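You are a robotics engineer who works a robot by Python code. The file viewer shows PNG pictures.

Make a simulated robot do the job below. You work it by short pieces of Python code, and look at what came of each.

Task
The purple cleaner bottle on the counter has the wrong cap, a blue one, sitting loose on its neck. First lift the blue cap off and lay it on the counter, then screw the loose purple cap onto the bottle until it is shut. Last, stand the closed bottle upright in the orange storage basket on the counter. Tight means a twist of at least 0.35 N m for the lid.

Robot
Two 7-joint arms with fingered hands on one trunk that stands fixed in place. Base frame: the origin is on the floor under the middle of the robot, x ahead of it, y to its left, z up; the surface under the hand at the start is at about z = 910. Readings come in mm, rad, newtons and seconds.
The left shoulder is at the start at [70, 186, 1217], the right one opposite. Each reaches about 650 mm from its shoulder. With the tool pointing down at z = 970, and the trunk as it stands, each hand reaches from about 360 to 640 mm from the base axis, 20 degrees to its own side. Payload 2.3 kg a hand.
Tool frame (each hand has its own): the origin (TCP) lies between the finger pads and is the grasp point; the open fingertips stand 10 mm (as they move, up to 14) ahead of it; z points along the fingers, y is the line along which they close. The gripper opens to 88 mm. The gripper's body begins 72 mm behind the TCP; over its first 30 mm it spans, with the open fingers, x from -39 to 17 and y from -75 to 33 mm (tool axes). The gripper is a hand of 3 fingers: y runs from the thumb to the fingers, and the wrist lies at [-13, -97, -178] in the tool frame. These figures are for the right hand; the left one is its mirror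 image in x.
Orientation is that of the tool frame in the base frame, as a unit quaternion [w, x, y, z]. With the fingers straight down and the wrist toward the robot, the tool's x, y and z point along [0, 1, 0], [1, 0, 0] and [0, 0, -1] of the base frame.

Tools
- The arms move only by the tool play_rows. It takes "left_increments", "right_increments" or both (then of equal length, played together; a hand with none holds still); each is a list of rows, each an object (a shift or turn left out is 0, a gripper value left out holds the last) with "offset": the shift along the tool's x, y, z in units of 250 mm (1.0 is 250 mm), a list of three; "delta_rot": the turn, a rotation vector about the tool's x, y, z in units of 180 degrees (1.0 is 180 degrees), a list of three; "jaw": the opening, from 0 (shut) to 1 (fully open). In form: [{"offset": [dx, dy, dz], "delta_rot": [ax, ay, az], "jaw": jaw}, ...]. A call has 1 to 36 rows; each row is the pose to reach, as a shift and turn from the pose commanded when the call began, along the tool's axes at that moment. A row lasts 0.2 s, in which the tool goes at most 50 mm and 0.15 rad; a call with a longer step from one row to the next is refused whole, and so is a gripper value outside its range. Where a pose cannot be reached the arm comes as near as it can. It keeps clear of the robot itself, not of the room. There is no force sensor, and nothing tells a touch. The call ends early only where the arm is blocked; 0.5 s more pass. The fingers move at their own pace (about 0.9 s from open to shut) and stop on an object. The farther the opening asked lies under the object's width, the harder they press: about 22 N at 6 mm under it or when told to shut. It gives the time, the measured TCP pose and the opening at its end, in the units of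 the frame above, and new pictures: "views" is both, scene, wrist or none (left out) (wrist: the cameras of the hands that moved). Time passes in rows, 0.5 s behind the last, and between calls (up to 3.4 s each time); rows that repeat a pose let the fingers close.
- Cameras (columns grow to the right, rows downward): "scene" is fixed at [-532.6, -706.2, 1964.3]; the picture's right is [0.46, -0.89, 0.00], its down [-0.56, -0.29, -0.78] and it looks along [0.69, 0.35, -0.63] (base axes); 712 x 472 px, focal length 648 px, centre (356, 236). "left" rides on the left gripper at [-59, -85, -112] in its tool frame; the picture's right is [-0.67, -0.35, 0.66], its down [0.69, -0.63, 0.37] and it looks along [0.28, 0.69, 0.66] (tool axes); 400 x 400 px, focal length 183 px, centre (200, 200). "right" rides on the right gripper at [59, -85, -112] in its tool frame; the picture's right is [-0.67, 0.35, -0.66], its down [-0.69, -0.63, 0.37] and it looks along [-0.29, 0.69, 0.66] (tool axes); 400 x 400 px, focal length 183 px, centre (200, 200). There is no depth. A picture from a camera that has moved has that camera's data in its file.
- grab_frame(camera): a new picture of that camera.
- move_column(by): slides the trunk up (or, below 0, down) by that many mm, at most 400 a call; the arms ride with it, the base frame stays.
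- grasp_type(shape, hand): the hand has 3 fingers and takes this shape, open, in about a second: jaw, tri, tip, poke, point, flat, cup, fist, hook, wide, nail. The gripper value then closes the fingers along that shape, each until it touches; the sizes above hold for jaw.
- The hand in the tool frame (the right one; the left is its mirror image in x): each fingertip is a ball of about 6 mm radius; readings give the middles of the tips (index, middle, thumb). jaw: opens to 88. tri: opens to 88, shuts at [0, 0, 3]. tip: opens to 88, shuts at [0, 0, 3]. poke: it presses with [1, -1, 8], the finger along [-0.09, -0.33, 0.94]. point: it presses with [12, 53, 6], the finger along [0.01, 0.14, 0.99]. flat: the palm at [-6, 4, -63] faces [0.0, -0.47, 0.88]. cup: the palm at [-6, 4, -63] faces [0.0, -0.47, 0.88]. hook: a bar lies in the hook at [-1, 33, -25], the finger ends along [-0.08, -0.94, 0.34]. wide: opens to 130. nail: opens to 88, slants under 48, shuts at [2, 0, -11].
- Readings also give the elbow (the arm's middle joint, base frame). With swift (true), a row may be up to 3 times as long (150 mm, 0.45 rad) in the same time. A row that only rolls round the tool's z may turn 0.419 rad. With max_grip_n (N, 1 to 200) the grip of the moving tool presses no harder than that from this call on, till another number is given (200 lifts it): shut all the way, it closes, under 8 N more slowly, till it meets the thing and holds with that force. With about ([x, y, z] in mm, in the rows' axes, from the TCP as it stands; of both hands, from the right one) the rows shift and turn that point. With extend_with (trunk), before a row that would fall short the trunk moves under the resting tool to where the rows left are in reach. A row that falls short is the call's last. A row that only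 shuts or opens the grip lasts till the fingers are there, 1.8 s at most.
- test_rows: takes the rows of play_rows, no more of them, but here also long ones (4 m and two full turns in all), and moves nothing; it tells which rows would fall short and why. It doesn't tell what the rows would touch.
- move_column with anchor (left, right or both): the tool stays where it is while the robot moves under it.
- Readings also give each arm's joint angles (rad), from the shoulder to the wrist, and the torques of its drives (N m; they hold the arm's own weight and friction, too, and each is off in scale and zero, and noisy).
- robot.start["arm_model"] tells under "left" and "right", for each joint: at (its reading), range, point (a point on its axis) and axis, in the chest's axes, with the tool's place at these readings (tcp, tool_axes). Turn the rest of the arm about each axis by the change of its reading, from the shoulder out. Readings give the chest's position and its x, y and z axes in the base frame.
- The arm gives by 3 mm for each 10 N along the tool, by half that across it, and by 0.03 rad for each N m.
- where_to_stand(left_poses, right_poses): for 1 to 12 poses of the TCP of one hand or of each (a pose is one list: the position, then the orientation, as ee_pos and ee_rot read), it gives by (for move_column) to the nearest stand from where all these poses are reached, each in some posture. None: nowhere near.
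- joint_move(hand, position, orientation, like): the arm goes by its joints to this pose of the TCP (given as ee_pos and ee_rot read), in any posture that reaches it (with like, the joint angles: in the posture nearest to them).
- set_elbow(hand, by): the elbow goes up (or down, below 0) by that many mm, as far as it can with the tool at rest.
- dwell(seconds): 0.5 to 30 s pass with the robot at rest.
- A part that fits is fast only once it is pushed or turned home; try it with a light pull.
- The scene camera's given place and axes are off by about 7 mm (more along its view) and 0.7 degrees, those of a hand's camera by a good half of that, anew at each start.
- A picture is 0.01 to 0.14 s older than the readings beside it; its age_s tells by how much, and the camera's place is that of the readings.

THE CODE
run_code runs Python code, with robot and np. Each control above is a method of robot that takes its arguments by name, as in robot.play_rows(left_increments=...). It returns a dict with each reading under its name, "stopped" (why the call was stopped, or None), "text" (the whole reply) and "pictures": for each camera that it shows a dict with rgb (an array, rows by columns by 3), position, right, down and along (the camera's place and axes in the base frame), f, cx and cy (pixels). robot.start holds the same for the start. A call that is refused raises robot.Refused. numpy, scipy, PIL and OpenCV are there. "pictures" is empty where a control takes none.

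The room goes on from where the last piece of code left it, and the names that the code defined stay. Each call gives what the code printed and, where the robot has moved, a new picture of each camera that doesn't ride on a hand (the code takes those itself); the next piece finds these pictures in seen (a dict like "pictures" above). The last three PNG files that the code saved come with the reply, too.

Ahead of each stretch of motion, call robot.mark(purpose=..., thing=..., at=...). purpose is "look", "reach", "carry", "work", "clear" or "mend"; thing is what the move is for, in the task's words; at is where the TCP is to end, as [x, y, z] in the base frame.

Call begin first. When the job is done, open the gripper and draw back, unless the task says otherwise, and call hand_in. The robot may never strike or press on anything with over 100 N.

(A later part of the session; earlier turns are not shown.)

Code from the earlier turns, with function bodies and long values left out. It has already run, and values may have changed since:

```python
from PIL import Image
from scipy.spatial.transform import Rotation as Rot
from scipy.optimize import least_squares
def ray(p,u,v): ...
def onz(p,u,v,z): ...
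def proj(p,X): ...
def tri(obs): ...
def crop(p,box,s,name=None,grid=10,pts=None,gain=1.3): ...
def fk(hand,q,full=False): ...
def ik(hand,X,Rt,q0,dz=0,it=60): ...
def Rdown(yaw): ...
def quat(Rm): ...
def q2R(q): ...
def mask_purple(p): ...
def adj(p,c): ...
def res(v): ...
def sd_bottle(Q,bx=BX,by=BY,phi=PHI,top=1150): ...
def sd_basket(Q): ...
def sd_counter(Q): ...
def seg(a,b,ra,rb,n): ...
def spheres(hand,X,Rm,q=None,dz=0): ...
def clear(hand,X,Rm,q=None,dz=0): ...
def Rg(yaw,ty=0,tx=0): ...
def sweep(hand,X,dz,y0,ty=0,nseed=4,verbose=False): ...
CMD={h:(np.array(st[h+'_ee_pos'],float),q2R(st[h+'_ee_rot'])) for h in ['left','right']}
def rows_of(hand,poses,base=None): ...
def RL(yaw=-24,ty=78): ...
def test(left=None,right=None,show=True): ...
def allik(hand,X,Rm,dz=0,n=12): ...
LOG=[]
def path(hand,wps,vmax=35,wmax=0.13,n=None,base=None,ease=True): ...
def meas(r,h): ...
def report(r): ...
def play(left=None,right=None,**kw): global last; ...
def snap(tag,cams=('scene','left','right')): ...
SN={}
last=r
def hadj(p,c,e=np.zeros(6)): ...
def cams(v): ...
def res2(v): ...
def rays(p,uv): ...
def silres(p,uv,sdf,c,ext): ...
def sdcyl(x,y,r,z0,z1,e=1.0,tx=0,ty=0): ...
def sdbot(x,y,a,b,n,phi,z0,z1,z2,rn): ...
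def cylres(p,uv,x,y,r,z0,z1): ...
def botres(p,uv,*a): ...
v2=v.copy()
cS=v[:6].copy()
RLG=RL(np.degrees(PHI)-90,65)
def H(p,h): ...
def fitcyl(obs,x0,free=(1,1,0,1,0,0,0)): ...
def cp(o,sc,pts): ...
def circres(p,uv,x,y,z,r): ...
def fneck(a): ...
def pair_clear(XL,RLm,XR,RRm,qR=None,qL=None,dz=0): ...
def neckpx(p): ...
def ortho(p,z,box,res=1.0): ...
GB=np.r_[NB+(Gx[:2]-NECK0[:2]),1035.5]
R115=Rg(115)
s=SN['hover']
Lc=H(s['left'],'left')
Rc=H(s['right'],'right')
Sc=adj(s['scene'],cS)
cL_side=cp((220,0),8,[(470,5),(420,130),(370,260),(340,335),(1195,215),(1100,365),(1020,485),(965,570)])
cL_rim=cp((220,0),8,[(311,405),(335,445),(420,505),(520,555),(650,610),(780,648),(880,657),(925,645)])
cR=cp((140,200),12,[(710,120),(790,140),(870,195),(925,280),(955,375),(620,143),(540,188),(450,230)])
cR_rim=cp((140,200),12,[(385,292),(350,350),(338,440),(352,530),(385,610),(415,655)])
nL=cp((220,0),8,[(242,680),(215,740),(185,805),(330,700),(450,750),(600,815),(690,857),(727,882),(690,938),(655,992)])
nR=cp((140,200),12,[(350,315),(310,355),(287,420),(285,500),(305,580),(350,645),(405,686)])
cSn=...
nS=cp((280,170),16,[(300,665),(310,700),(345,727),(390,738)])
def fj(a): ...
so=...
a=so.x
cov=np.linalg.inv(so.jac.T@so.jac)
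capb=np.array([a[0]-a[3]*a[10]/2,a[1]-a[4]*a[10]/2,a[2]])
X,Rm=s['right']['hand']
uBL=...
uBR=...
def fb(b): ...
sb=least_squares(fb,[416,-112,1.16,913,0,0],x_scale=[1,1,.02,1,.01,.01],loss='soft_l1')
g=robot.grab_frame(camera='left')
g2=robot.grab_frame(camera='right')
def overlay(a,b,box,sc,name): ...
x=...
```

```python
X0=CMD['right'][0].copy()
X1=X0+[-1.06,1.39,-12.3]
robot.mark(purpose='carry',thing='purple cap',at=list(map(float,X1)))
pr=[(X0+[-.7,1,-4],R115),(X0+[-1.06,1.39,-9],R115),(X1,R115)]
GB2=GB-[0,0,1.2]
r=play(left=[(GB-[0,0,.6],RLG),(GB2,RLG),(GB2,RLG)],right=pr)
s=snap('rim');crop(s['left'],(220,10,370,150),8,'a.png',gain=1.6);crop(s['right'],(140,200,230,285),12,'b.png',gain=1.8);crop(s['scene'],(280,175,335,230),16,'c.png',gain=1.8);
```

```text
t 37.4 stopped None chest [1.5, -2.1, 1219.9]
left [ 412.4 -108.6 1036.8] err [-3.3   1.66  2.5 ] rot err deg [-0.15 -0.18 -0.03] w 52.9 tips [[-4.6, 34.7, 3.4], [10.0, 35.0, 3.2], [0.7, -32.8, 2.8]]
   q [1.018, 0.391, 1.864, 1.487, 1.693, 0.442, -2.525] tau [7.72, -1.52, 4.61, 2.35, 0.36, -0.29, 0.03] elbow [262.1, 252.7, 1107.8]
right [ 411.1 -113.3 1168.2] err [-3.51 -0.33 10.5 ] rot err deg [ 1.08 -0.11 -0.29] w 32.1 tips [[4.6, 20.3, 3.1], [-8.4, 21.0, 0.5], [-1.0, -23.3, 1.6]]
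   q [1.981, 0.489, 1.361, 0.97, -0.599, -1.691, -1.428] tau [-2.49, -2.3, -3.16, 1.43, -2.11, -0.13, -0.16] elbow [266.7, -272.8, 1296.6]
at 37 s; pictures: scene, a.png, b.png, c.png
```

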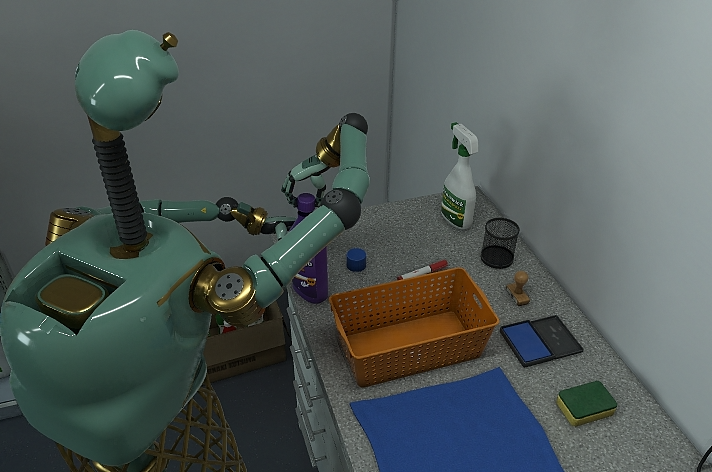

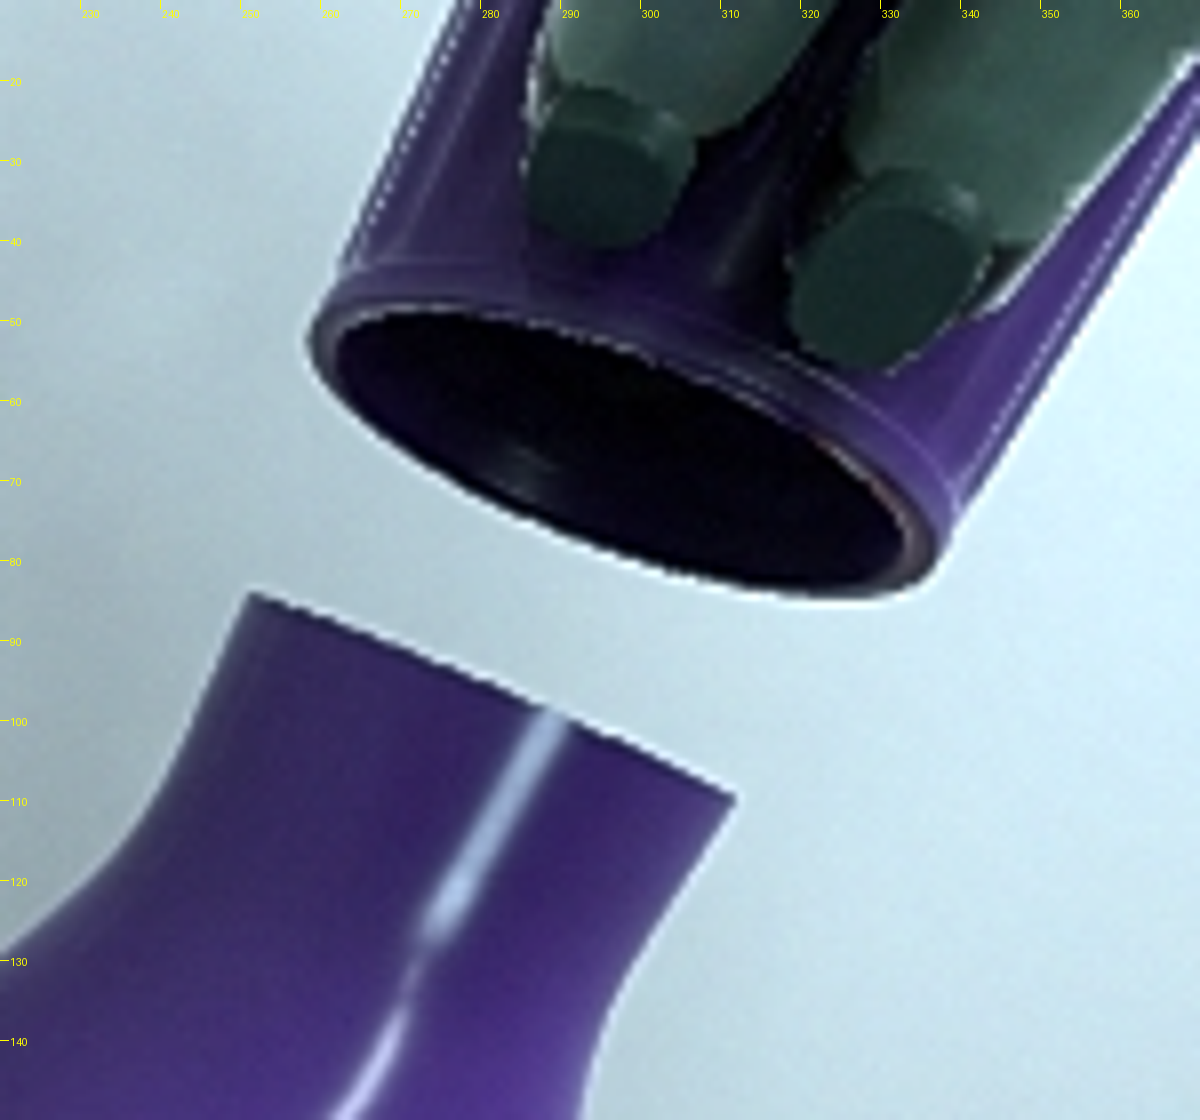

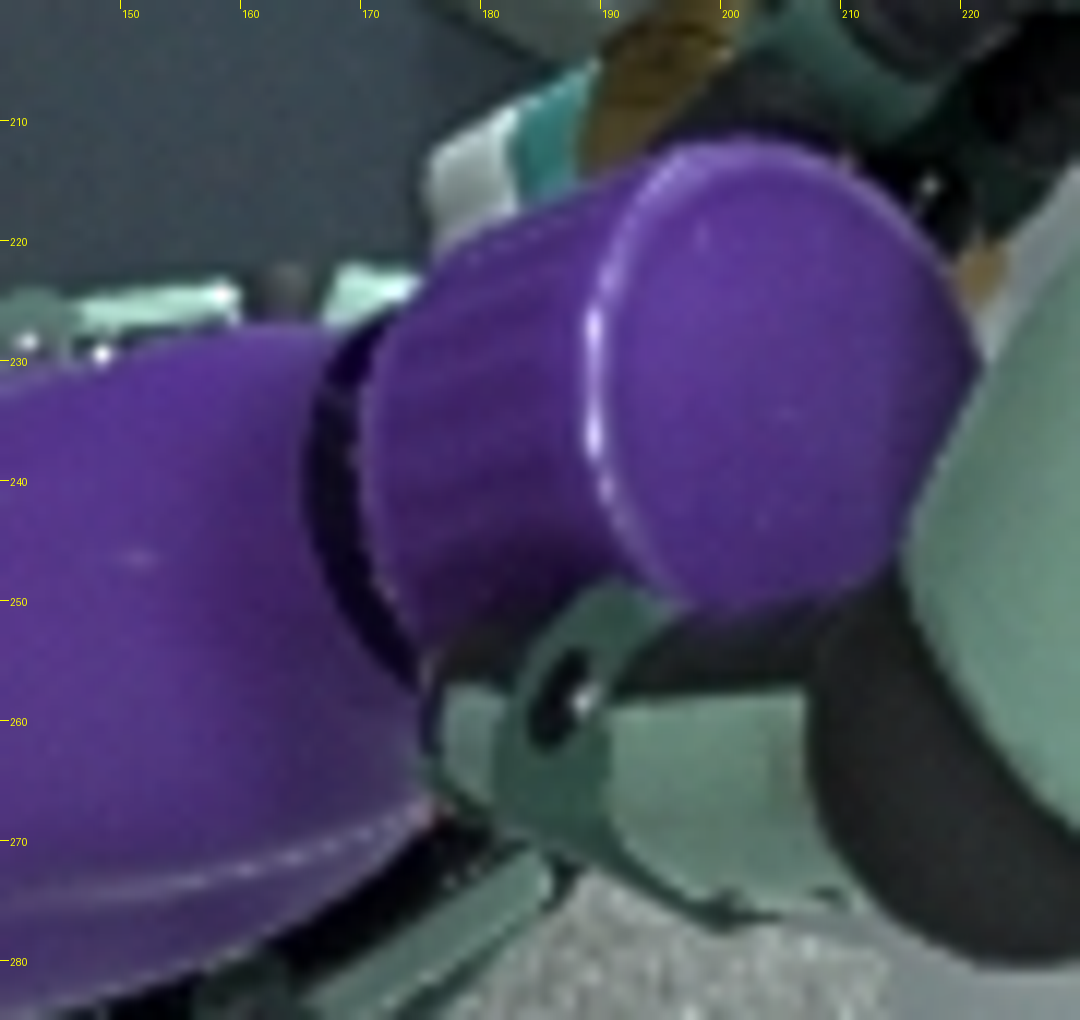

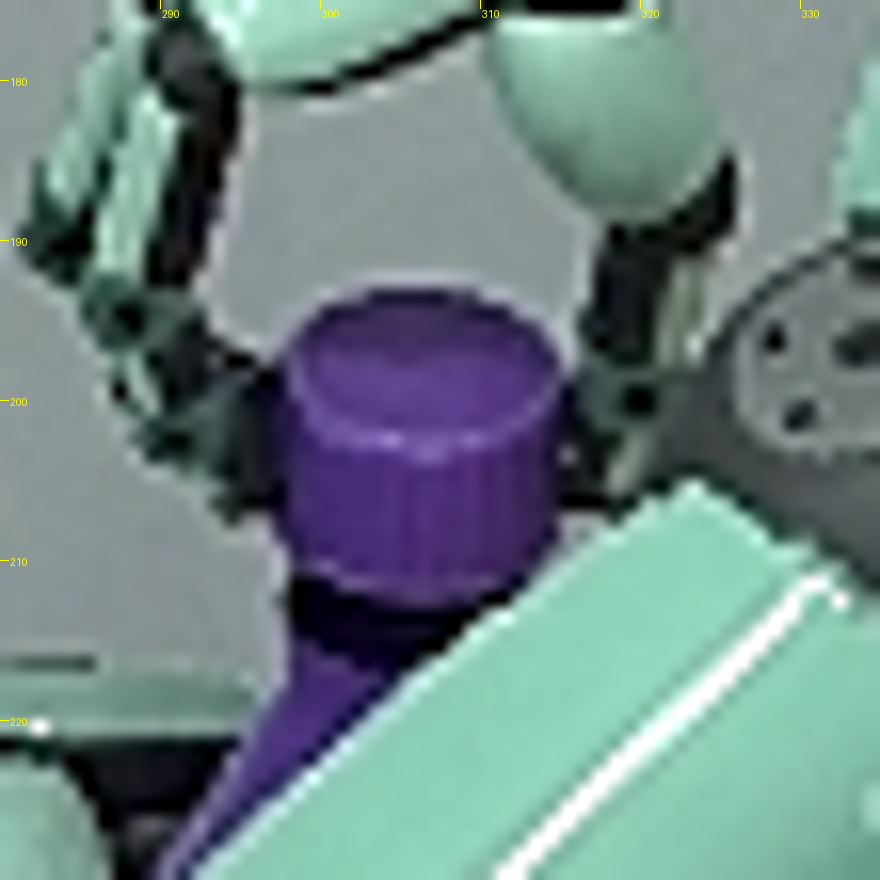

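```python
def fitcn(s,cL_side,cL_rim,cR,cR_rim,nL,nR,cSn=None,nS=None,x0=None):
    Lc=H(s['left'],'left');Rc=H(s['right'],'right');Sc=adj(s['scene'],cS)
    def fj(a):
        cx_,cy_,cz,tx,ty,nx,ny,nz,rc,rn,h,rr=a[:12]   # cx,cy,cz: bottom centre
        R_=adj(Rc,np.r_[a[12:15],0,0,0]);S_=adj(Sc,np.r_[a[15:18],0,0,0])
        u=np.array([tx,ty,1]);u=u/np.linalg.norm(u);c=np.array([cx_,cy_,cz])
        def cyl(r,h0,h1,e):
            def f(Q):
                d=Q-c;zz=d@u;aa=np.linalg.norm(d-zz[...,None]*u,axis=-1)-r+e;b=np.abs(zz-(h0+h1)/2)-(h1-h0)/2+e
                return np.minimum(np.maximum(aa,b),0)+np.hypot(np.maximum(aa,0),np.maximum(b,0))-e
            return f
        side=cyl(rc,0,h,1.2);rim=cyl(rr,0,2,.3);c0=c+u*12;o=[]
        for p,uv,f,w in [(Lc,cL_side,side,.4),(Lc,cL_rim,rim,.4),(R_,cR,side,.4),(R_,cR_rim,rim,.4),(S_,cSn,side,.35)]:
            if uv is not None:o.append(silres(p,uv,f,c0,45)/w)
        o.append(silres(Lc,nL,sdcyl(nx,ny,rn,1100,nz,0.2),(nx,ny,nz),45)/.4)
        if nR is not None:o.append(circres(R_,nR,nx,ny,nz,rn-0.2)/.35)
        if nS is not None:o.append(circres(S_,nS,nx,ny,nz,rn-0.2)/1.0)
        o+=[a[12:15]/2,a[15:18]/5,[(rc-19.2)/.1,(rn-16.52)/.1,(h-24.1)/.3,(rr-19.52)/.1]]
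        return np.concatenate(o)
    so=least_squares(fj,x0 if x0 is not None else [414,-112,1157,0,0,413,-111,1144,19.2,16.5,24,19.5,0,0,0,0,0,0],x_scale=[1,1,1,.03,.03]+[1]*13,loss='soft_l1')
    a=so.x;cov=np.linalg.inv(so.jac.T@so.jac);sd=[]
    for i in (0,1):
        w=np.zeros(18);w[i]=1;w[5+i]=-1;sd.append(np.sqrt(w@cov@w))
    X,Rm=s['right']['hand']
    print('cost',round(so.cost,1),'cap bottom',a[:3],'neck',a[5:8],'neck-cap',a[5:8]-a[:3],'sd',np.array(sd),'tilt deg',np.degrees(a[3:5]),'in tool',Rm.T@(a[:3]-X-a[12:15]),'shapes',a[8:12],'camR',a[12:15])
    return a
a_hover=fitcn(SN['hover'],cL_side,cL_rim,cR,cR_rim,nL,nR,cSn,nS)
o=(220,10)
a_rim=fitcn(SN['rim'],cp(o,8,[(457,5),(410,110),(365,210),(340,258),(1195,150),(1100,300),(1020,420),(965,500)]),
 cp(o,8,[(305,340),(330,400),(410,467),(520,525),(650,572),(780,597),(880,597),(930,578)]),
 cp((140,200),12,[(740,135),(820,153),(890,200),(950,280),(980,355),(650,155),(560,196),(470,240)]),cp((140,200),12,[(412,300),(375,355),(360,440),(368,530),(395,610),(420,655)]),
 cp(o,8,[(247,597),(220,655),(190,720),(330,614),(450,662),(600,730),(690,772),(735,800),(697,856),(660,912)]),cp((140,200),12,[(375,322),(330,365),(305,430),(303,510),(322,585),(365,650),(410,690)]),
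 cp((280,175),16,[(410,284),(490,297),(550,340),(565,430),(562,530),(490,592),(420,607),(340,590),(275,520),(275,430),(285,350),(335,303)]),cp((280,175),16,[(285,600),(297,635),(335,660),(380,670)]))
def wrench(hand,r,tau0):
    q=np.array(r[hand+'_joint angles']);x,r_,pp,aa=fk(hand,q,True)
    J=np.vstack([np.cross(aa,x-pp).T/1000,aa.T]);d=np.array(r[hand+'_joint torques'])-tau0
    w=1/np.array([.4,.4,.3,.3,.05,.05,.03])
    A=np.vstack([J.T*w[:,None],np.diag([.02,.02,.02,2,2,1])])
    return -np.linalg.lstsq(A,np.r_[d*w,np.zeros(6)],rcond=None)[0]
print('force on hand',wrench('right',last,np.array(LOG[-2]['right_joint torques'])))
```

```text
cost 10.3 cap bottom [ 414.03 -112.62 1157.94] neck [ 412.96 -111.24 1144.08] neck-cap [ -1.07   1.38 -13.86] sd [0.17 0.32] tilt deg [-0.11 -0.69] in tool [-2.65  3.35 13.8 ] shapes [19.19 16.51 24.14 19.52] camR [-0.63  0.01 -1.6 ]
cost 12.6 cap bottom [ 412.24 -111.76 1155.84] neck [ 411.79 -111.22 1143.  ] neck-cap [ -0.46   0.54 -12.84] sd [0.19 0.33] tilt deg [ 2.08 -5.15] in tool [-2.56  1.82 11.32] shapes [19.16 16.6  24.18 19.52] camR [-0.44 -1.39 -1.1 ]
force on hand [-0.32 -2.02 19.89  0.27 -0.01 -0.05]
at 37 s; pictures: none, as the robot has not moved
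```

```python
X2=X1+[0,0,10.5]
robot.mark(purpose='mend',thing='purple cap',at=list(map(float,X2)))
r=play(right=[(X1+[0,0,z],R115) for z in (4,8.5,10.5)])
s=snap('ease');crop(s['left'],(220,10,370,150),8,'a.png',gain=1.6);crop(s['right'],(140,200,230,285),12,'b.png',gain=1.8);crop(s['scene'],(280,175,335,230),16,'c.png',gain=1.8);
```

```text
t 38.4 stopped None chest [6.0, -0.1, 1217.9]
left [ 413.4 -108.7 1035.7] err [-2.3   1.56  1.4 ] rot err deg [-0.17  0.03 -0.15] w 52.9 tips [[-5.4, 35.3, 3.8], [9.1, 35.1, 2.3], [0.7, -32.8, 2.8]]
   q [1.023, 0.396, 1.857, 1.501, 1.682, 0.436, -2.505] tau [9.29, -0.18, 4.84, 1.62, 0.1, -0.91, 0.08] elbow [262.2, 256.5, 1107.0]
right [ 412.7 -114.6 1172.1] err [-1.91 -1.63  3.9 ] rot err deg [ 0.45  0.1  -0.18] w 31.0 tips [[4.5, 20.4, 2.6], [-10.4, 21.7, 3.2], [-0.5, -22.3, 2.5]]
   q [1.995, 0.483, 1.356, 0.965, -0.599, -1.703, -1.421] tau [5.49, -0.42, 1.1, 0.24, 0.04, -0.05, 0.09] elbow [265.5, -273.4, 1302.0]
at 38 s; pictures: scene, a.png, b.png, c.png
```

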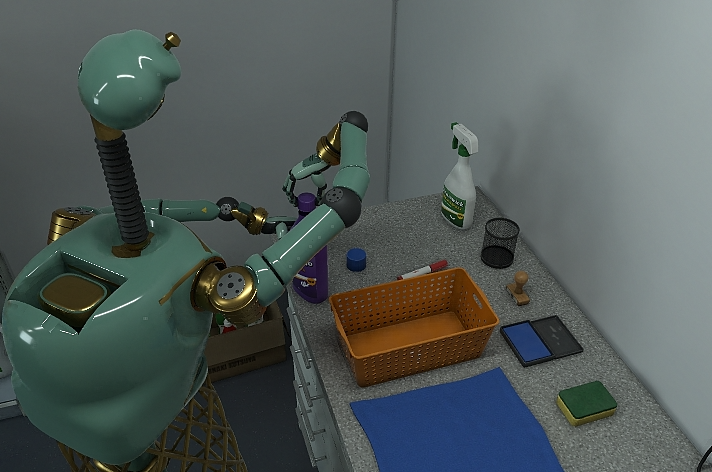

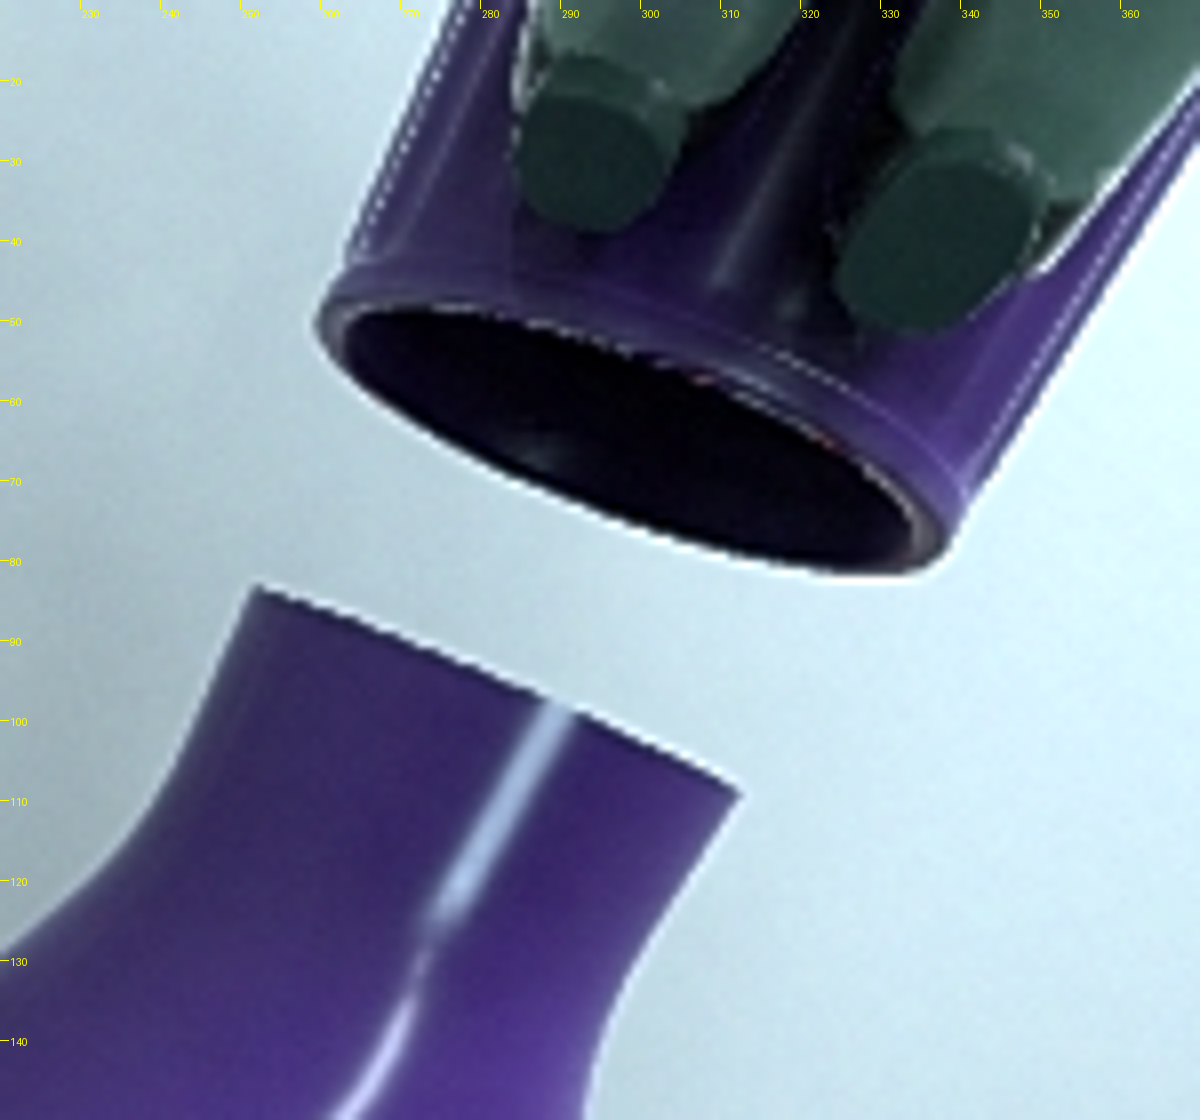

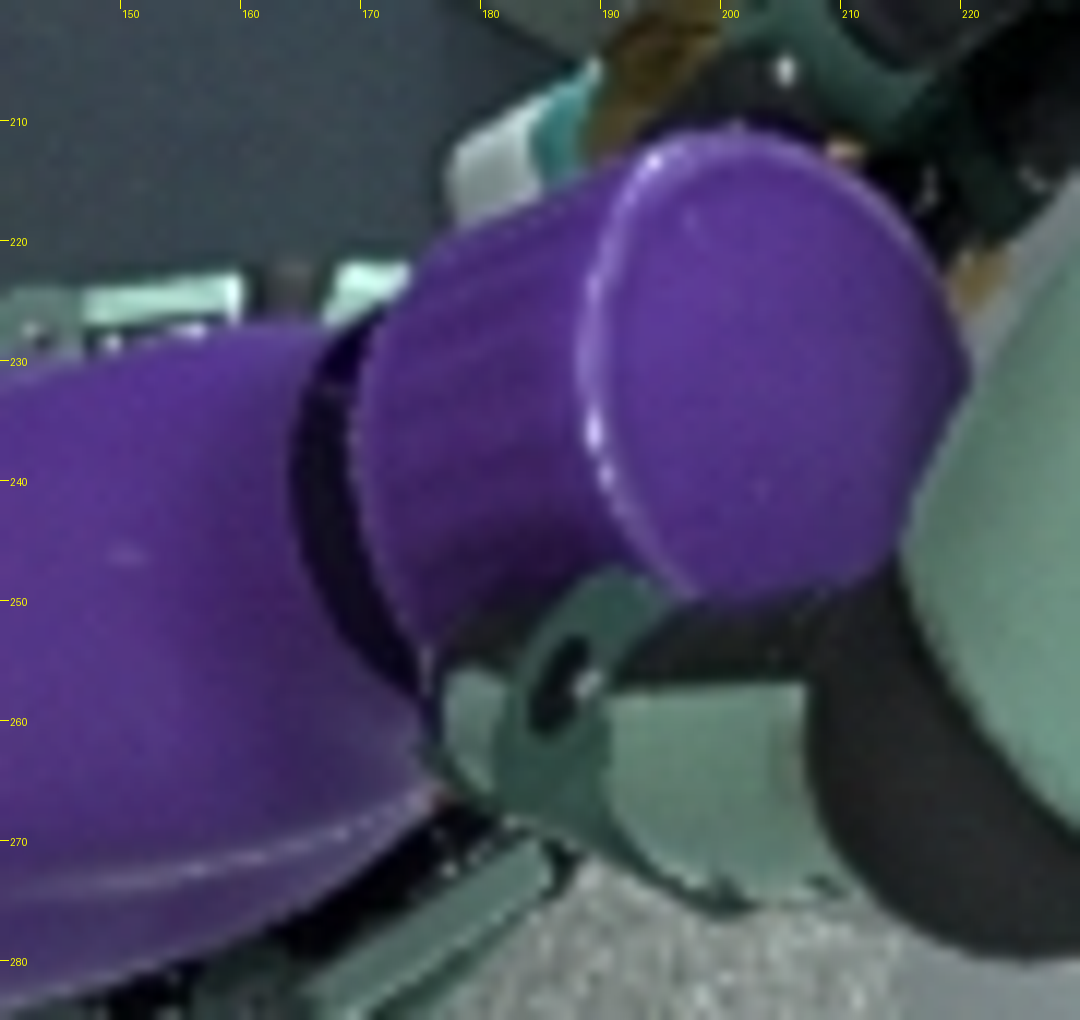

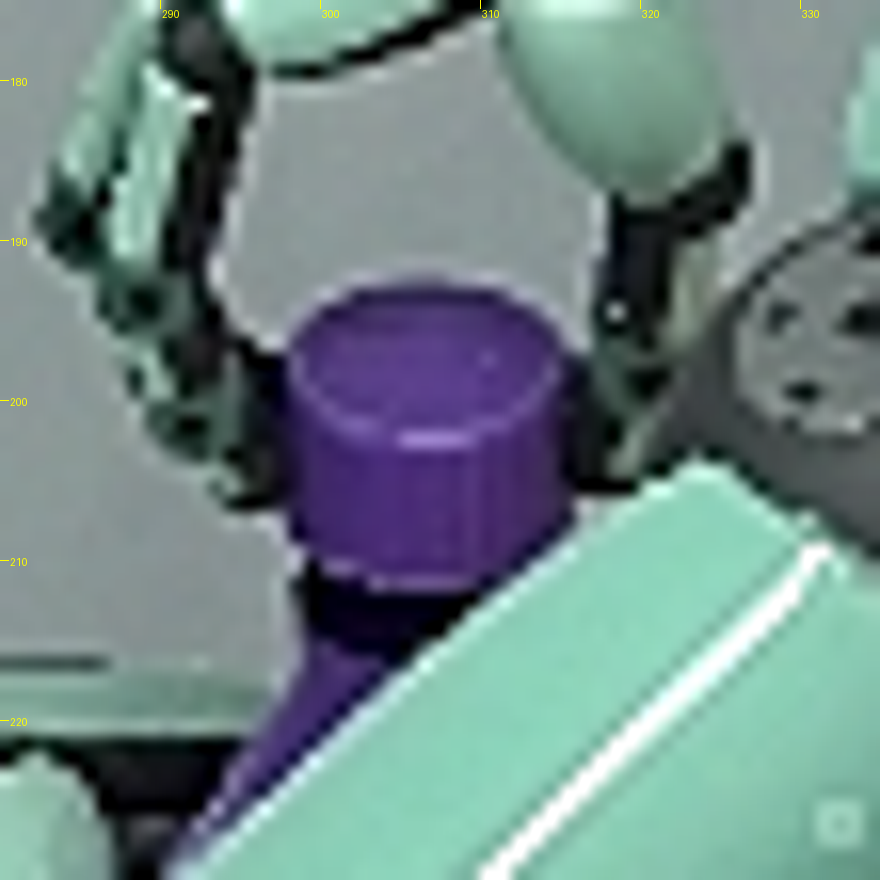

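```python
a_ease=fitcn(SN['ease'],cp(o,8,[(462,5),(415,110),(368,215),(345,258),(1195,152),(1100,297),(1020,418),(970,497)]),
 cp(o,8,[(314,322),(340,375),(420,435),(520,485),(650,537),(780,570),(880,577),(930,567)]),
 cp((140,200),12,[(730,127),(810,147),(880,198),(940,285),(968,360),(640,148),(550,192),(460,234)]),cp((140,200),12,[(398,298),(365,355),(350,440),(362,530),(392,610),(420,655)]),
 cp(o,8,[(253,590),(225,650),(195,718),(330,606),(450,654),(600,722),(690,765),(741,795),(703,850),(665,908)]),cp((140,200),12,[(365,318),(320,360),(295,425),(292,505),(312,583),(357,650),(410,695)]),
 cp((280,175),16,[(425,277),(500,290),(555,332),(570,440),(574,510),(490,580),(420,594),(340,575),(290,515),(285,420),(290,345),(345,293)]),cp((280,175),16,[(295,590),(305,622),(343,648),(385,657)]))
print('force vs hover',wrench('right',last,np.array(LOG[-3]['right_joint torques'])))
```

```text
cost 11.1 cap bottom [ 414.07 -111.76 1157.02] neck [ 413.36 -110.83 1143.68] neck-cap [ -0.71   0.93 -13.34] sd [0.18 0.33] tilt deg [ 0.93 -1.89] in tool [-2.4   1.81 14.01] shapes [19.13 16.65 24.08 19.51] camR [-0.03  0.08 -1.09]
force vs hover [ 3.98 -0.22 -1.06 -0.08  0.59  0.42]
at 38 s; pictures: none, as the robot has not moved
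```

```python
X3=X2+[-0.7,0.9,6.5]
robot.mark(purpose='mend',thing='purple cap',at=list(map(float,X3)))
r=play(right=[(X2+[0,0,3.5],R115),(X2+[-.3,.4,6],R115),(X3,R115)])
s=snap('free');crop(s['left'],(220,10,370,150),8,'a.png',gain=1.6);crop(s['right'],(140,200,230,285),12,'b.png',gain=1.8);crop(s['scene'],(280,175,335,230),16,'c.png',gain=1.8);
```

```text
t 39.9 stopped None chest [6.1, -0.8, 1217.3]
left [ 413.9 -109.  1035.7] err [-1.8   1.26  1.4 ] rot err deg [-0.15  0.   -0.06] w 51.9 tips [[-5.4, 35.3, 3.8], [9.1, 35.1, 2.3], [0.7, -32.8, 2.8]]
   q [1.025, 0.4, 1.854, 1.506, 1.676, 0.433, -2.496] tau [8.31, -0.67, 4.57, 1.41, 0.06, -0.61, 0.03] elbow [262.2, 256.5, 1107.0]
right [ 413.5 -112.2 1174.5] err [-0.41 -0.13 -0.2 ] rot err deg [ 0.31  0.19 -0.18] w 29.9 tips [[4.6, 21.7, 3.7], [-10.4, 21.7, 3.2], [-0.5, -22.3, 2.5]]
   q [2.004, 0.469, 1.356, 0.955, -0.595, -1.709, -1.412] tau [6.65, -0.46, 2.05, -0.56, 0.37, 0.11, 0.06] elbow [265.9, -268.4, 1302.4]
at 40 s; pictures: scene, a.png, b.png, c.png
```

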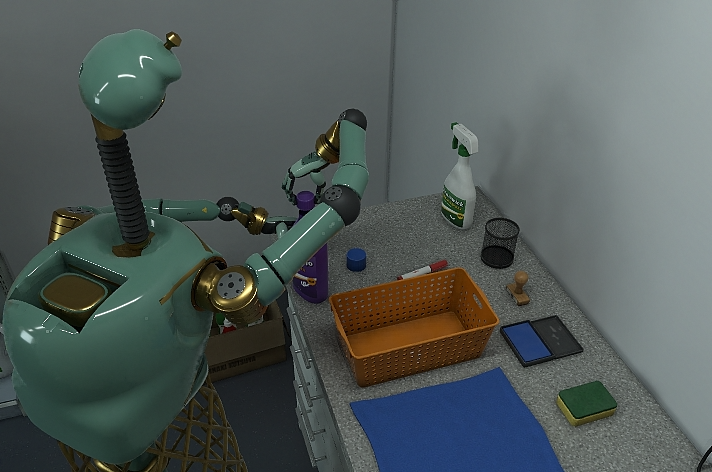

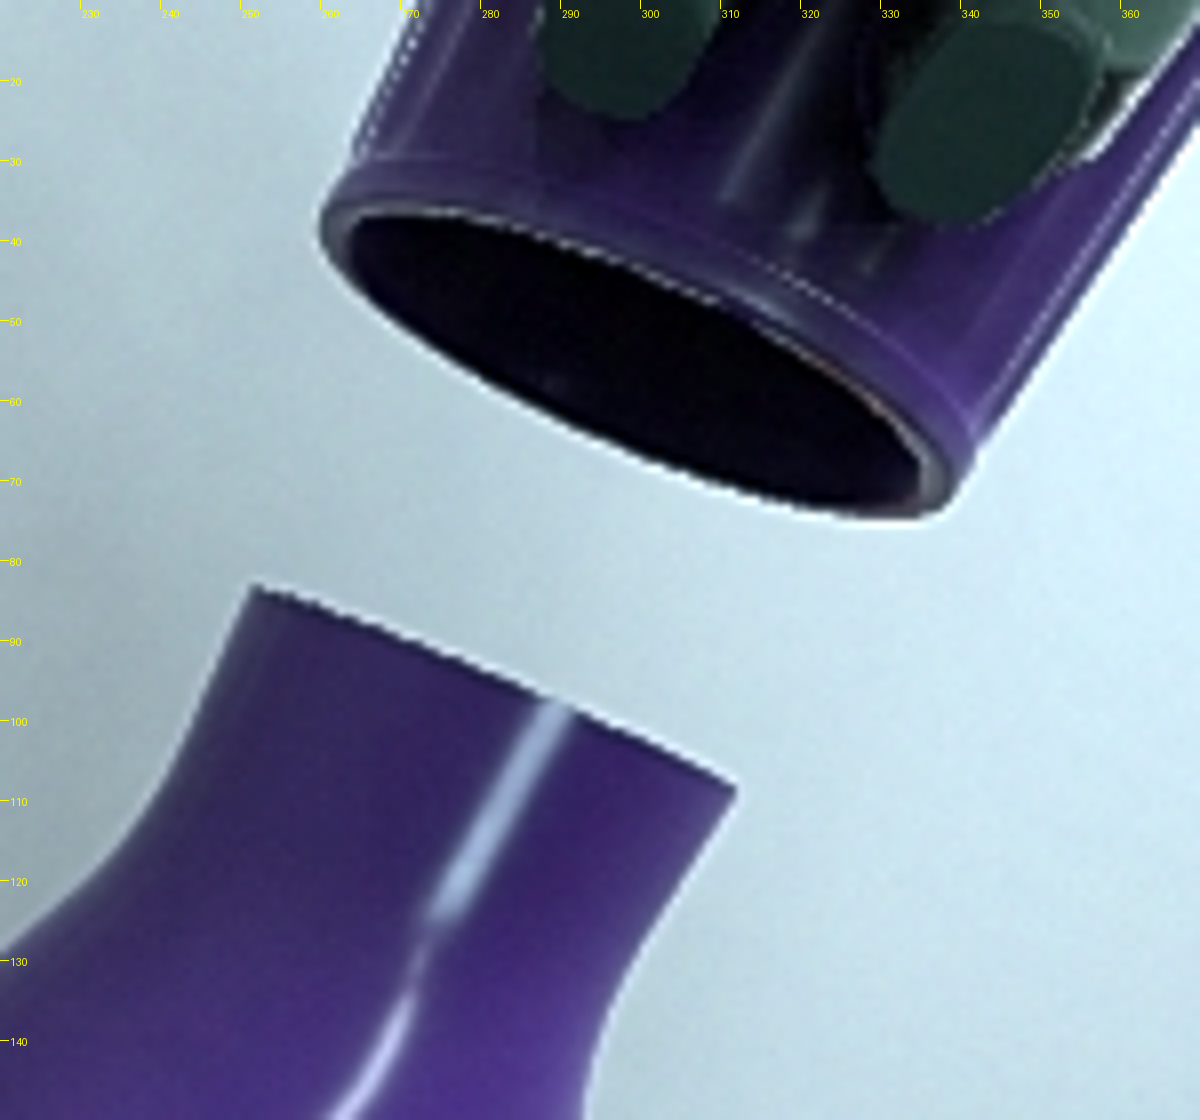

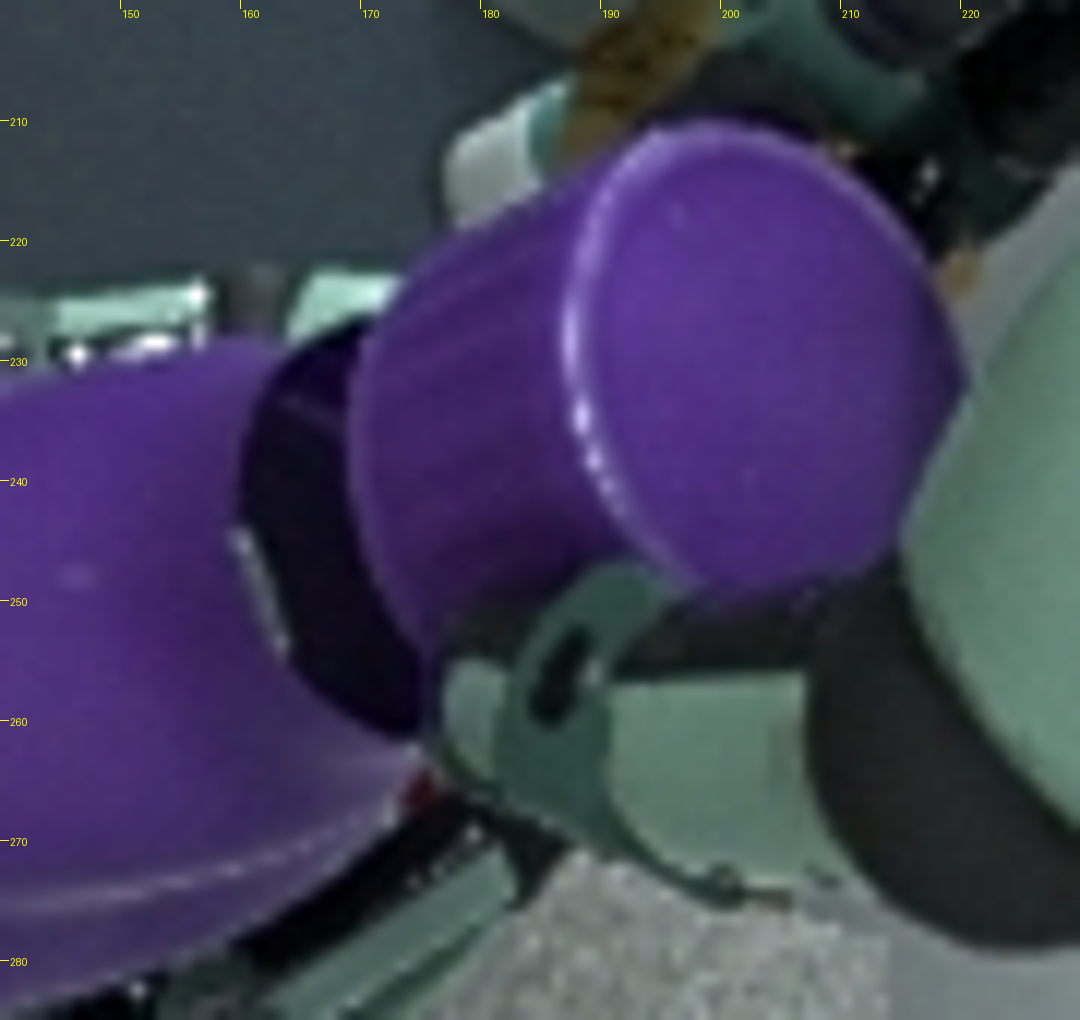

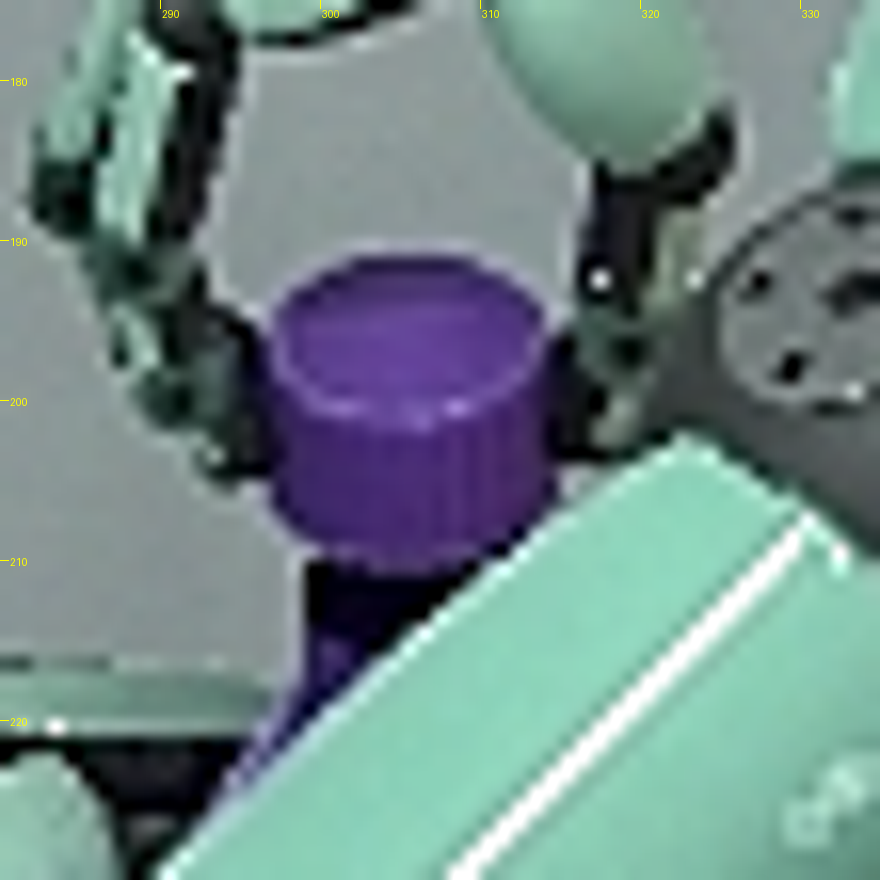

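```python
a_free=fitcn(SN['free'],cp(o,8,[(412,5),(385,70),(360,130),(1195,130),(1100,268),(1030,368),(990,428)]),
 cp(o,8,[(318,235),(345,285),(420,348),(520,406),(650,466),(780,506),(880,520),(935,513)]),
 cp((140,200),12,[(715,118),(800,140),(875,195),(935,280),(965,365),(620,145),(540,192),(450,240)]),cp((140,200),12,[(392,295),(360,355),(347,440),(358,530),(388,610),(418,660)]),
 cp(o,8,[(251,590),(223,650),(193,718),(330,606),(450,654),(600,722),(690,765),(737,793),(700,850),(662,908)]),cp((140,200),12,[(350,325),(295,360),(255,415),(238,495),(300,685),(350,725),(405,742)]),
 cp((280,175),16,[(405,252),(485,267),(540,308),(553,420),(558,490),(475,562),(400,576),(320,555),(272,495),(268,400),(272,320),(325,270)]),None)
tau_free=np.array(last['right_joint torques'])
for k in (-4,-3,-2): print(wrench('right',LOG[k],tau_free))
```

```text
cost 7.7 cap bottom [ 414.88 -108.12 1159.78] neck [ 413.92 -110.76 1143.66] neck-cap [ -0.96  -2.64 -16.12] sd [0.2  0.38] tilt deg [-1.69 -1.51] in tool [-4.24  2.01 12.94] shapes [19.19 16.58 24.17 19.51] camR [-1.59  0.41 -1.78]
[-1.25  0.21  5.54  0.07 -0.28 -0.23]
[-1.52 -1.84 25.42  0.34 -0.29 -0.29]
[ 2.73 -0.01  4.47 -0.01  0.31  0.19]
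at 40 s; pictures: none, as the robot has not moved
```

```python
from scipy.ndimage import map_coordinates
def model(a):
    cx_,cy_,cz,tx,ty,nx,ny,nz,rc,rn,h,rr=a[:12]
    u=np.array([tx,ty,1]);u=u/np.linalg.norm(u);c=np.array([cx_,cy_,cz])
    def cyl(r,h0,h1,e):
        def f(Q):
            d=Q-c;zz=d@u;aa=np.linalg.norm(d-zz[...,None]*u,axis=-1)-r+e;b=np.abs(zz-(h0+h1)/2)-(h1-h0)/2+e
            return np.minimum(np.maximum(aa,b),0)+np.hypot(np.maximum(aa,0),np.maximum(b,0))-e
        return f
    return cyl(rc,0,h,1.2),cyl(rr,0,2,.3),c+u*12
def snapedges(p,uv,resf,span=2.5):
    uv=np.array(uv,float)
    for k in range(4):
        r0=resf(uv);g=np.stack([(resf(uv+[.2,0])-r0)/.2,(resf(uv+[0,.2])-r0)/.2],1);gn=np.linalg.norm(g,axis=1)+1e-6
        n=g/gn[:,None];uv=uv-n*np.clip(r0/gn,-8,8)[:,None]
    t=np.arange(-span-1,span+1.01,0.25);tan=np.c_[-n[:,1],n[:,0]];im=p['rgb'].astype(float);out=[]
    for q,nn,tt in zip(uv,n,tan):
        Q=q+t[:,None,None]*nn+np.array([-1,0,1])[None,:,None]*tt-0.5
        prof=np.stack([map_coordinates(im[...,c],[Q[...,1],Q[...,0]],order=1,mode='nearest').mean(1) for c in range(3)],1)
        gr=np.linalg.norm(prof[4:]-prof[:-4],axis=1);tc=t[2:-2];i=2+gr[2:-2].argmax()
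        lo,hi=max(i-4,0),i+5;w=np.maximum(gr[lo:hi]-0.5*gr[i],0)
        out.append(q+nn*(w@tc[lo:hi])/w.sum())
    return np.array(out)
def dens(uv,k=2):
    uv=np.array(uv);o_=[uv[0]]
    for a_,b_ in zip(uv[:-1],uv[1:]):
        if np.linalg.norm(a_-b_)<20: o_+=[a_+(b_-a_)*j/k for j in range(1,k)]
        o_.append(b_)
    return np.array(o_)
SEED=dict(cL_side=dens(cp(o,8,[(440,20),(400,110),(365,190),(1195,140),(1100,285),(1030,390)])),cL_rim=dens(cp(o,8,[(322,300),(345,340),(420,400),(520,455),(650,510),(780,545),(880,555),(925,548)])),
 cR=dens(cp((140,200),12,[(715,118),(800,140),(875,195),(935,280)])),cR_rim=dens(cp((140,200),12,[(365,345),(347,440),(358,530),(388,610)])),
 nL=dens(cp(o,8,[(243,605),(223,650),(196,710),(330,606),(450,654),(640,742),(700,770),(725,812),(700,850),(665,905)]),1),nR=dens(cp((140,200),12,[(300,380),(275,440),(272,505),(295,585),(335,655),(380,700)])))
def autofit(s,a0,use=('cL_side','cL_rim','cR','cR_rim','nL','nR'),draw=True):
    Lc=H(s['left'],'left');Rc=H(s['right'],'right');a=np.array(a0,float)
    for it in range(2):
        side,rim,c0=model(a);R_=adj(Rc,np.r_[a[12:15],0,0,0])
        F=dict(cL_side=(Lc,lambda uv:silres(Lc,uv,side,c0,45)),cL_rim=(Lc,lambda uv:silres(Lc,uv,rim,c0,45)),cR=(R_,lambda uv:silres(R_,uv,side,c0,45)),cR_rim=(R_,lambda uv:silres(R_,uv,rim,c0,45)),
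          nL=(Lc,lambda uv:silres(Lc,uv,sdcyl(a[5],a[6],a[9],1100,a[7],.2),a[5:8],45)),nR=(R_,lambda uv:circres(R_,uv,a[5],a[6],a[7],a[9]-.2)))
        E={k:(snapedges(F[k][0],SEED[k],F[k][1],(3.5 if k[1]=='L' else 1.8) if it==0 else 1.2) if k in use else None) for k in F}
        a=fitcn(s,E['cL_side'],E['cL_rim'],E['cR'],E['cR_rim'],E['nL'],E['nR'],x0=a)
    if draw:
        crop(s['left'],(220,10,370,150),8,'a.png',gain=1.6,pts=np.vstack([E[k] for k in E if k[1]=='L' and E[k] is not None]))
        crop(s['right'],(140,200,230,285),12,'b.png',gain=1.8,pts=np.vstack([E[k] for k in E if k[1]=='R' and E[k] is not None]))
    return a
print('rim');autofit(SN['rim'],a_rim,draw=False);print('ease');autofit(SN['ease'],a_ease,draw=False);print('free');a_free2=autofit(SN['free'],a_free,draw=False)
capT=np.array([-2.5,2,13.5])
def about_cap(Xc,Rm): return Xc-Rm@capT
Cc=X3+R115@capT
Rfix=Rot.from_rotvec(np.radians([-1.0,1.0,0])).as_matrix()
print(Rfix@[0,0,1])
Cc1=Cc+[-0.95,-2.5,-0.8];R1=Rfix@R115
robot.mark(purpose='mend',thing='purple cap',at=list(map(float,about_cap(Cc1,R1))))
r=play(right=[(about_cap(Cc1+[.3,.8,.8],R1),R1),(about_cap(Cc1,R1),R1)])
s=snap('al1');a0=a_free2.copy();a0[:3]+=[-0.95,-2.5,-0.8];a0[3:5]+=0.017
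d=s['left']['hand'][0]-SN['free']['left']['hand'][0];a0[:3]+=d;a0[5:8]+=d
a0[12:15]=a0[:3]-s['right']['hand'][0]-(a_free2[:3]-SN['free']['right']['hand'][0]-a_free2[12:15])
a_al1=autofit(s,a0)
```

```text
rim
cost 5.3 cap bottom [ 412.4  -112.21 1155.99] neck [ 411.4  -110.62 1142.83] neck-cap [ -1.     1.59 -13.16] sd [0.19 0.32] tilt deg [ 1.99 -4.24] in tool [-2.22  0.41 10.14] shapes [19.23 16.54 24.17 19.48] camR [-0.57 -0.4  -2.1 ]
cost 5.1 cap bottom [ 412.43 -112.29 1155.98] neck [ 411.42 -110.66 1142.84] neck-cap [ -1.02   1.63 -13.14] sd [0.17 0.3 ] tilt deg [ 1.98 -4.15] in tool [-2.2   0.35 10.11] shapes [19.24 16.54 24.17 19.47] camR [-0.55 -0.42 -2.14]
ease
cost 6.6 cap bottom [ 413.88 -111.21 1157.22] neck [ 412.96 -110.02 1143.54] neck-cap [ -0.92   1.19 -13.68] sd [0.18 0.3 ] tilt deg [ 1.24 -1.69] in tool [-2.23  1.   13.1 ] shapes [19.23 16.56 24.22 19.5 ] camR [-0.4   1.44 -1.79]
cost 5.8 cap bottom [ 413.91 -111.24 1157.17] neck [ 412.97 -110.04 1143.54] neck-cap [ -0.94   1.2  -13.63] sd [0.18 0.3 ] tilt deg [ 1.1  -1.54] in tool [-2.22  0.93 13.06] shapes [19.23 16.56 24.23 19.5 ] camR [-0.4   1.48 -1.88]
free
cost 14.0 cap bottom [ 414.86 -108.27 1159.89] neck [ 413.52 -110.03 1143.59] neck-cap [ -1.34  -1.76 -16.3 ] sd [0.21 0.39] tilt deg [-1.92 -0.95] in tool [-4.14  1.62 12.59] shapes [19.21 16.53 24.11 19.54] camR [-1.67  0.65 -2.02]
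cost 13.8 cap bottom [ 414.86 -108.27 1159.89] neck [ 413.52 -110.03 1143.59] neck-cap [ -1.34  -1.76 -16.29] sd [0.21 0.39] tilt deg [-1.92 -0.93] in tool [-4.14  1.6  12.57] shapes [19.21 16.53 24.11 19.54] camR [-1.68  0.67 -2.05]
[0.02 0.02 1.  ]
t 40.7 stopped None chest [6.1, -0.8, 1217.3]
left [ 413.8 -109.  1035.7] err [-1.9   1.26  1.4 ] rot err deg [-0.15  0.   -0.06] w 51.6 tips [[-5.4, 35.3, 3.8], [9.1, 35.1, 2.3], [0.7, -32.8, 2.8]]
   q [1.025, 0.4, 1.854, 1.506, 1.676, 0.433, -2.496] tau [7.98, -0.17, 4.59, 1.56, 0.15, -0.49, -0.02] elbow [262.2, 256.5, 1107.0]
right [ 413.2 -114.1 1173.8] err [ 0.01  0.24 -0.17] rot err deg [-0.03 -0.06 -0.15] w 29.9 tips [[4.6, 21.7, 3.7], [-10.4, 21.7, 3.2], [-0.5, -22.3, 2.5]]
   q [2.004, 0.452, 1.346, 0.927, -0.597, -1.733, -1.408] tau [7.23, 0.13, 1.97, -0.63, 0.37, 0.06, 0.07] elbow [267.2, -267.5, 1300.2]
cost 47.6 cap bottom [ 414.03 -110.36 1159.  ] neck [ 413.47 -109.71 1143.6 ] neck-cap [ -0.57   0.65 -15.4 ] sd [0.22 0.43] tilt deg [-0.99  0.25] in tool [-4.61  1.88 14.5 ] shapes [19.2  16.47 24.1  19.56] camR [-2.32  0.36 -0.17]
cost 17.3 cap bottom [ 414.16 -110.62 1159.09] neck [ 413.43 -109.68 1143.59] neck-cap [ -0.73   0.94 -15.5 ] sd [0.2  0.36] tilt deg [-0.9   0.06] in tool [-3.22  0.31 13.31] shapes [19.24 16.49 24.16 19.55] camR [-1.61  2.08 -1.32]
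at 41 s; pictures: scene, a.png, b.png
```

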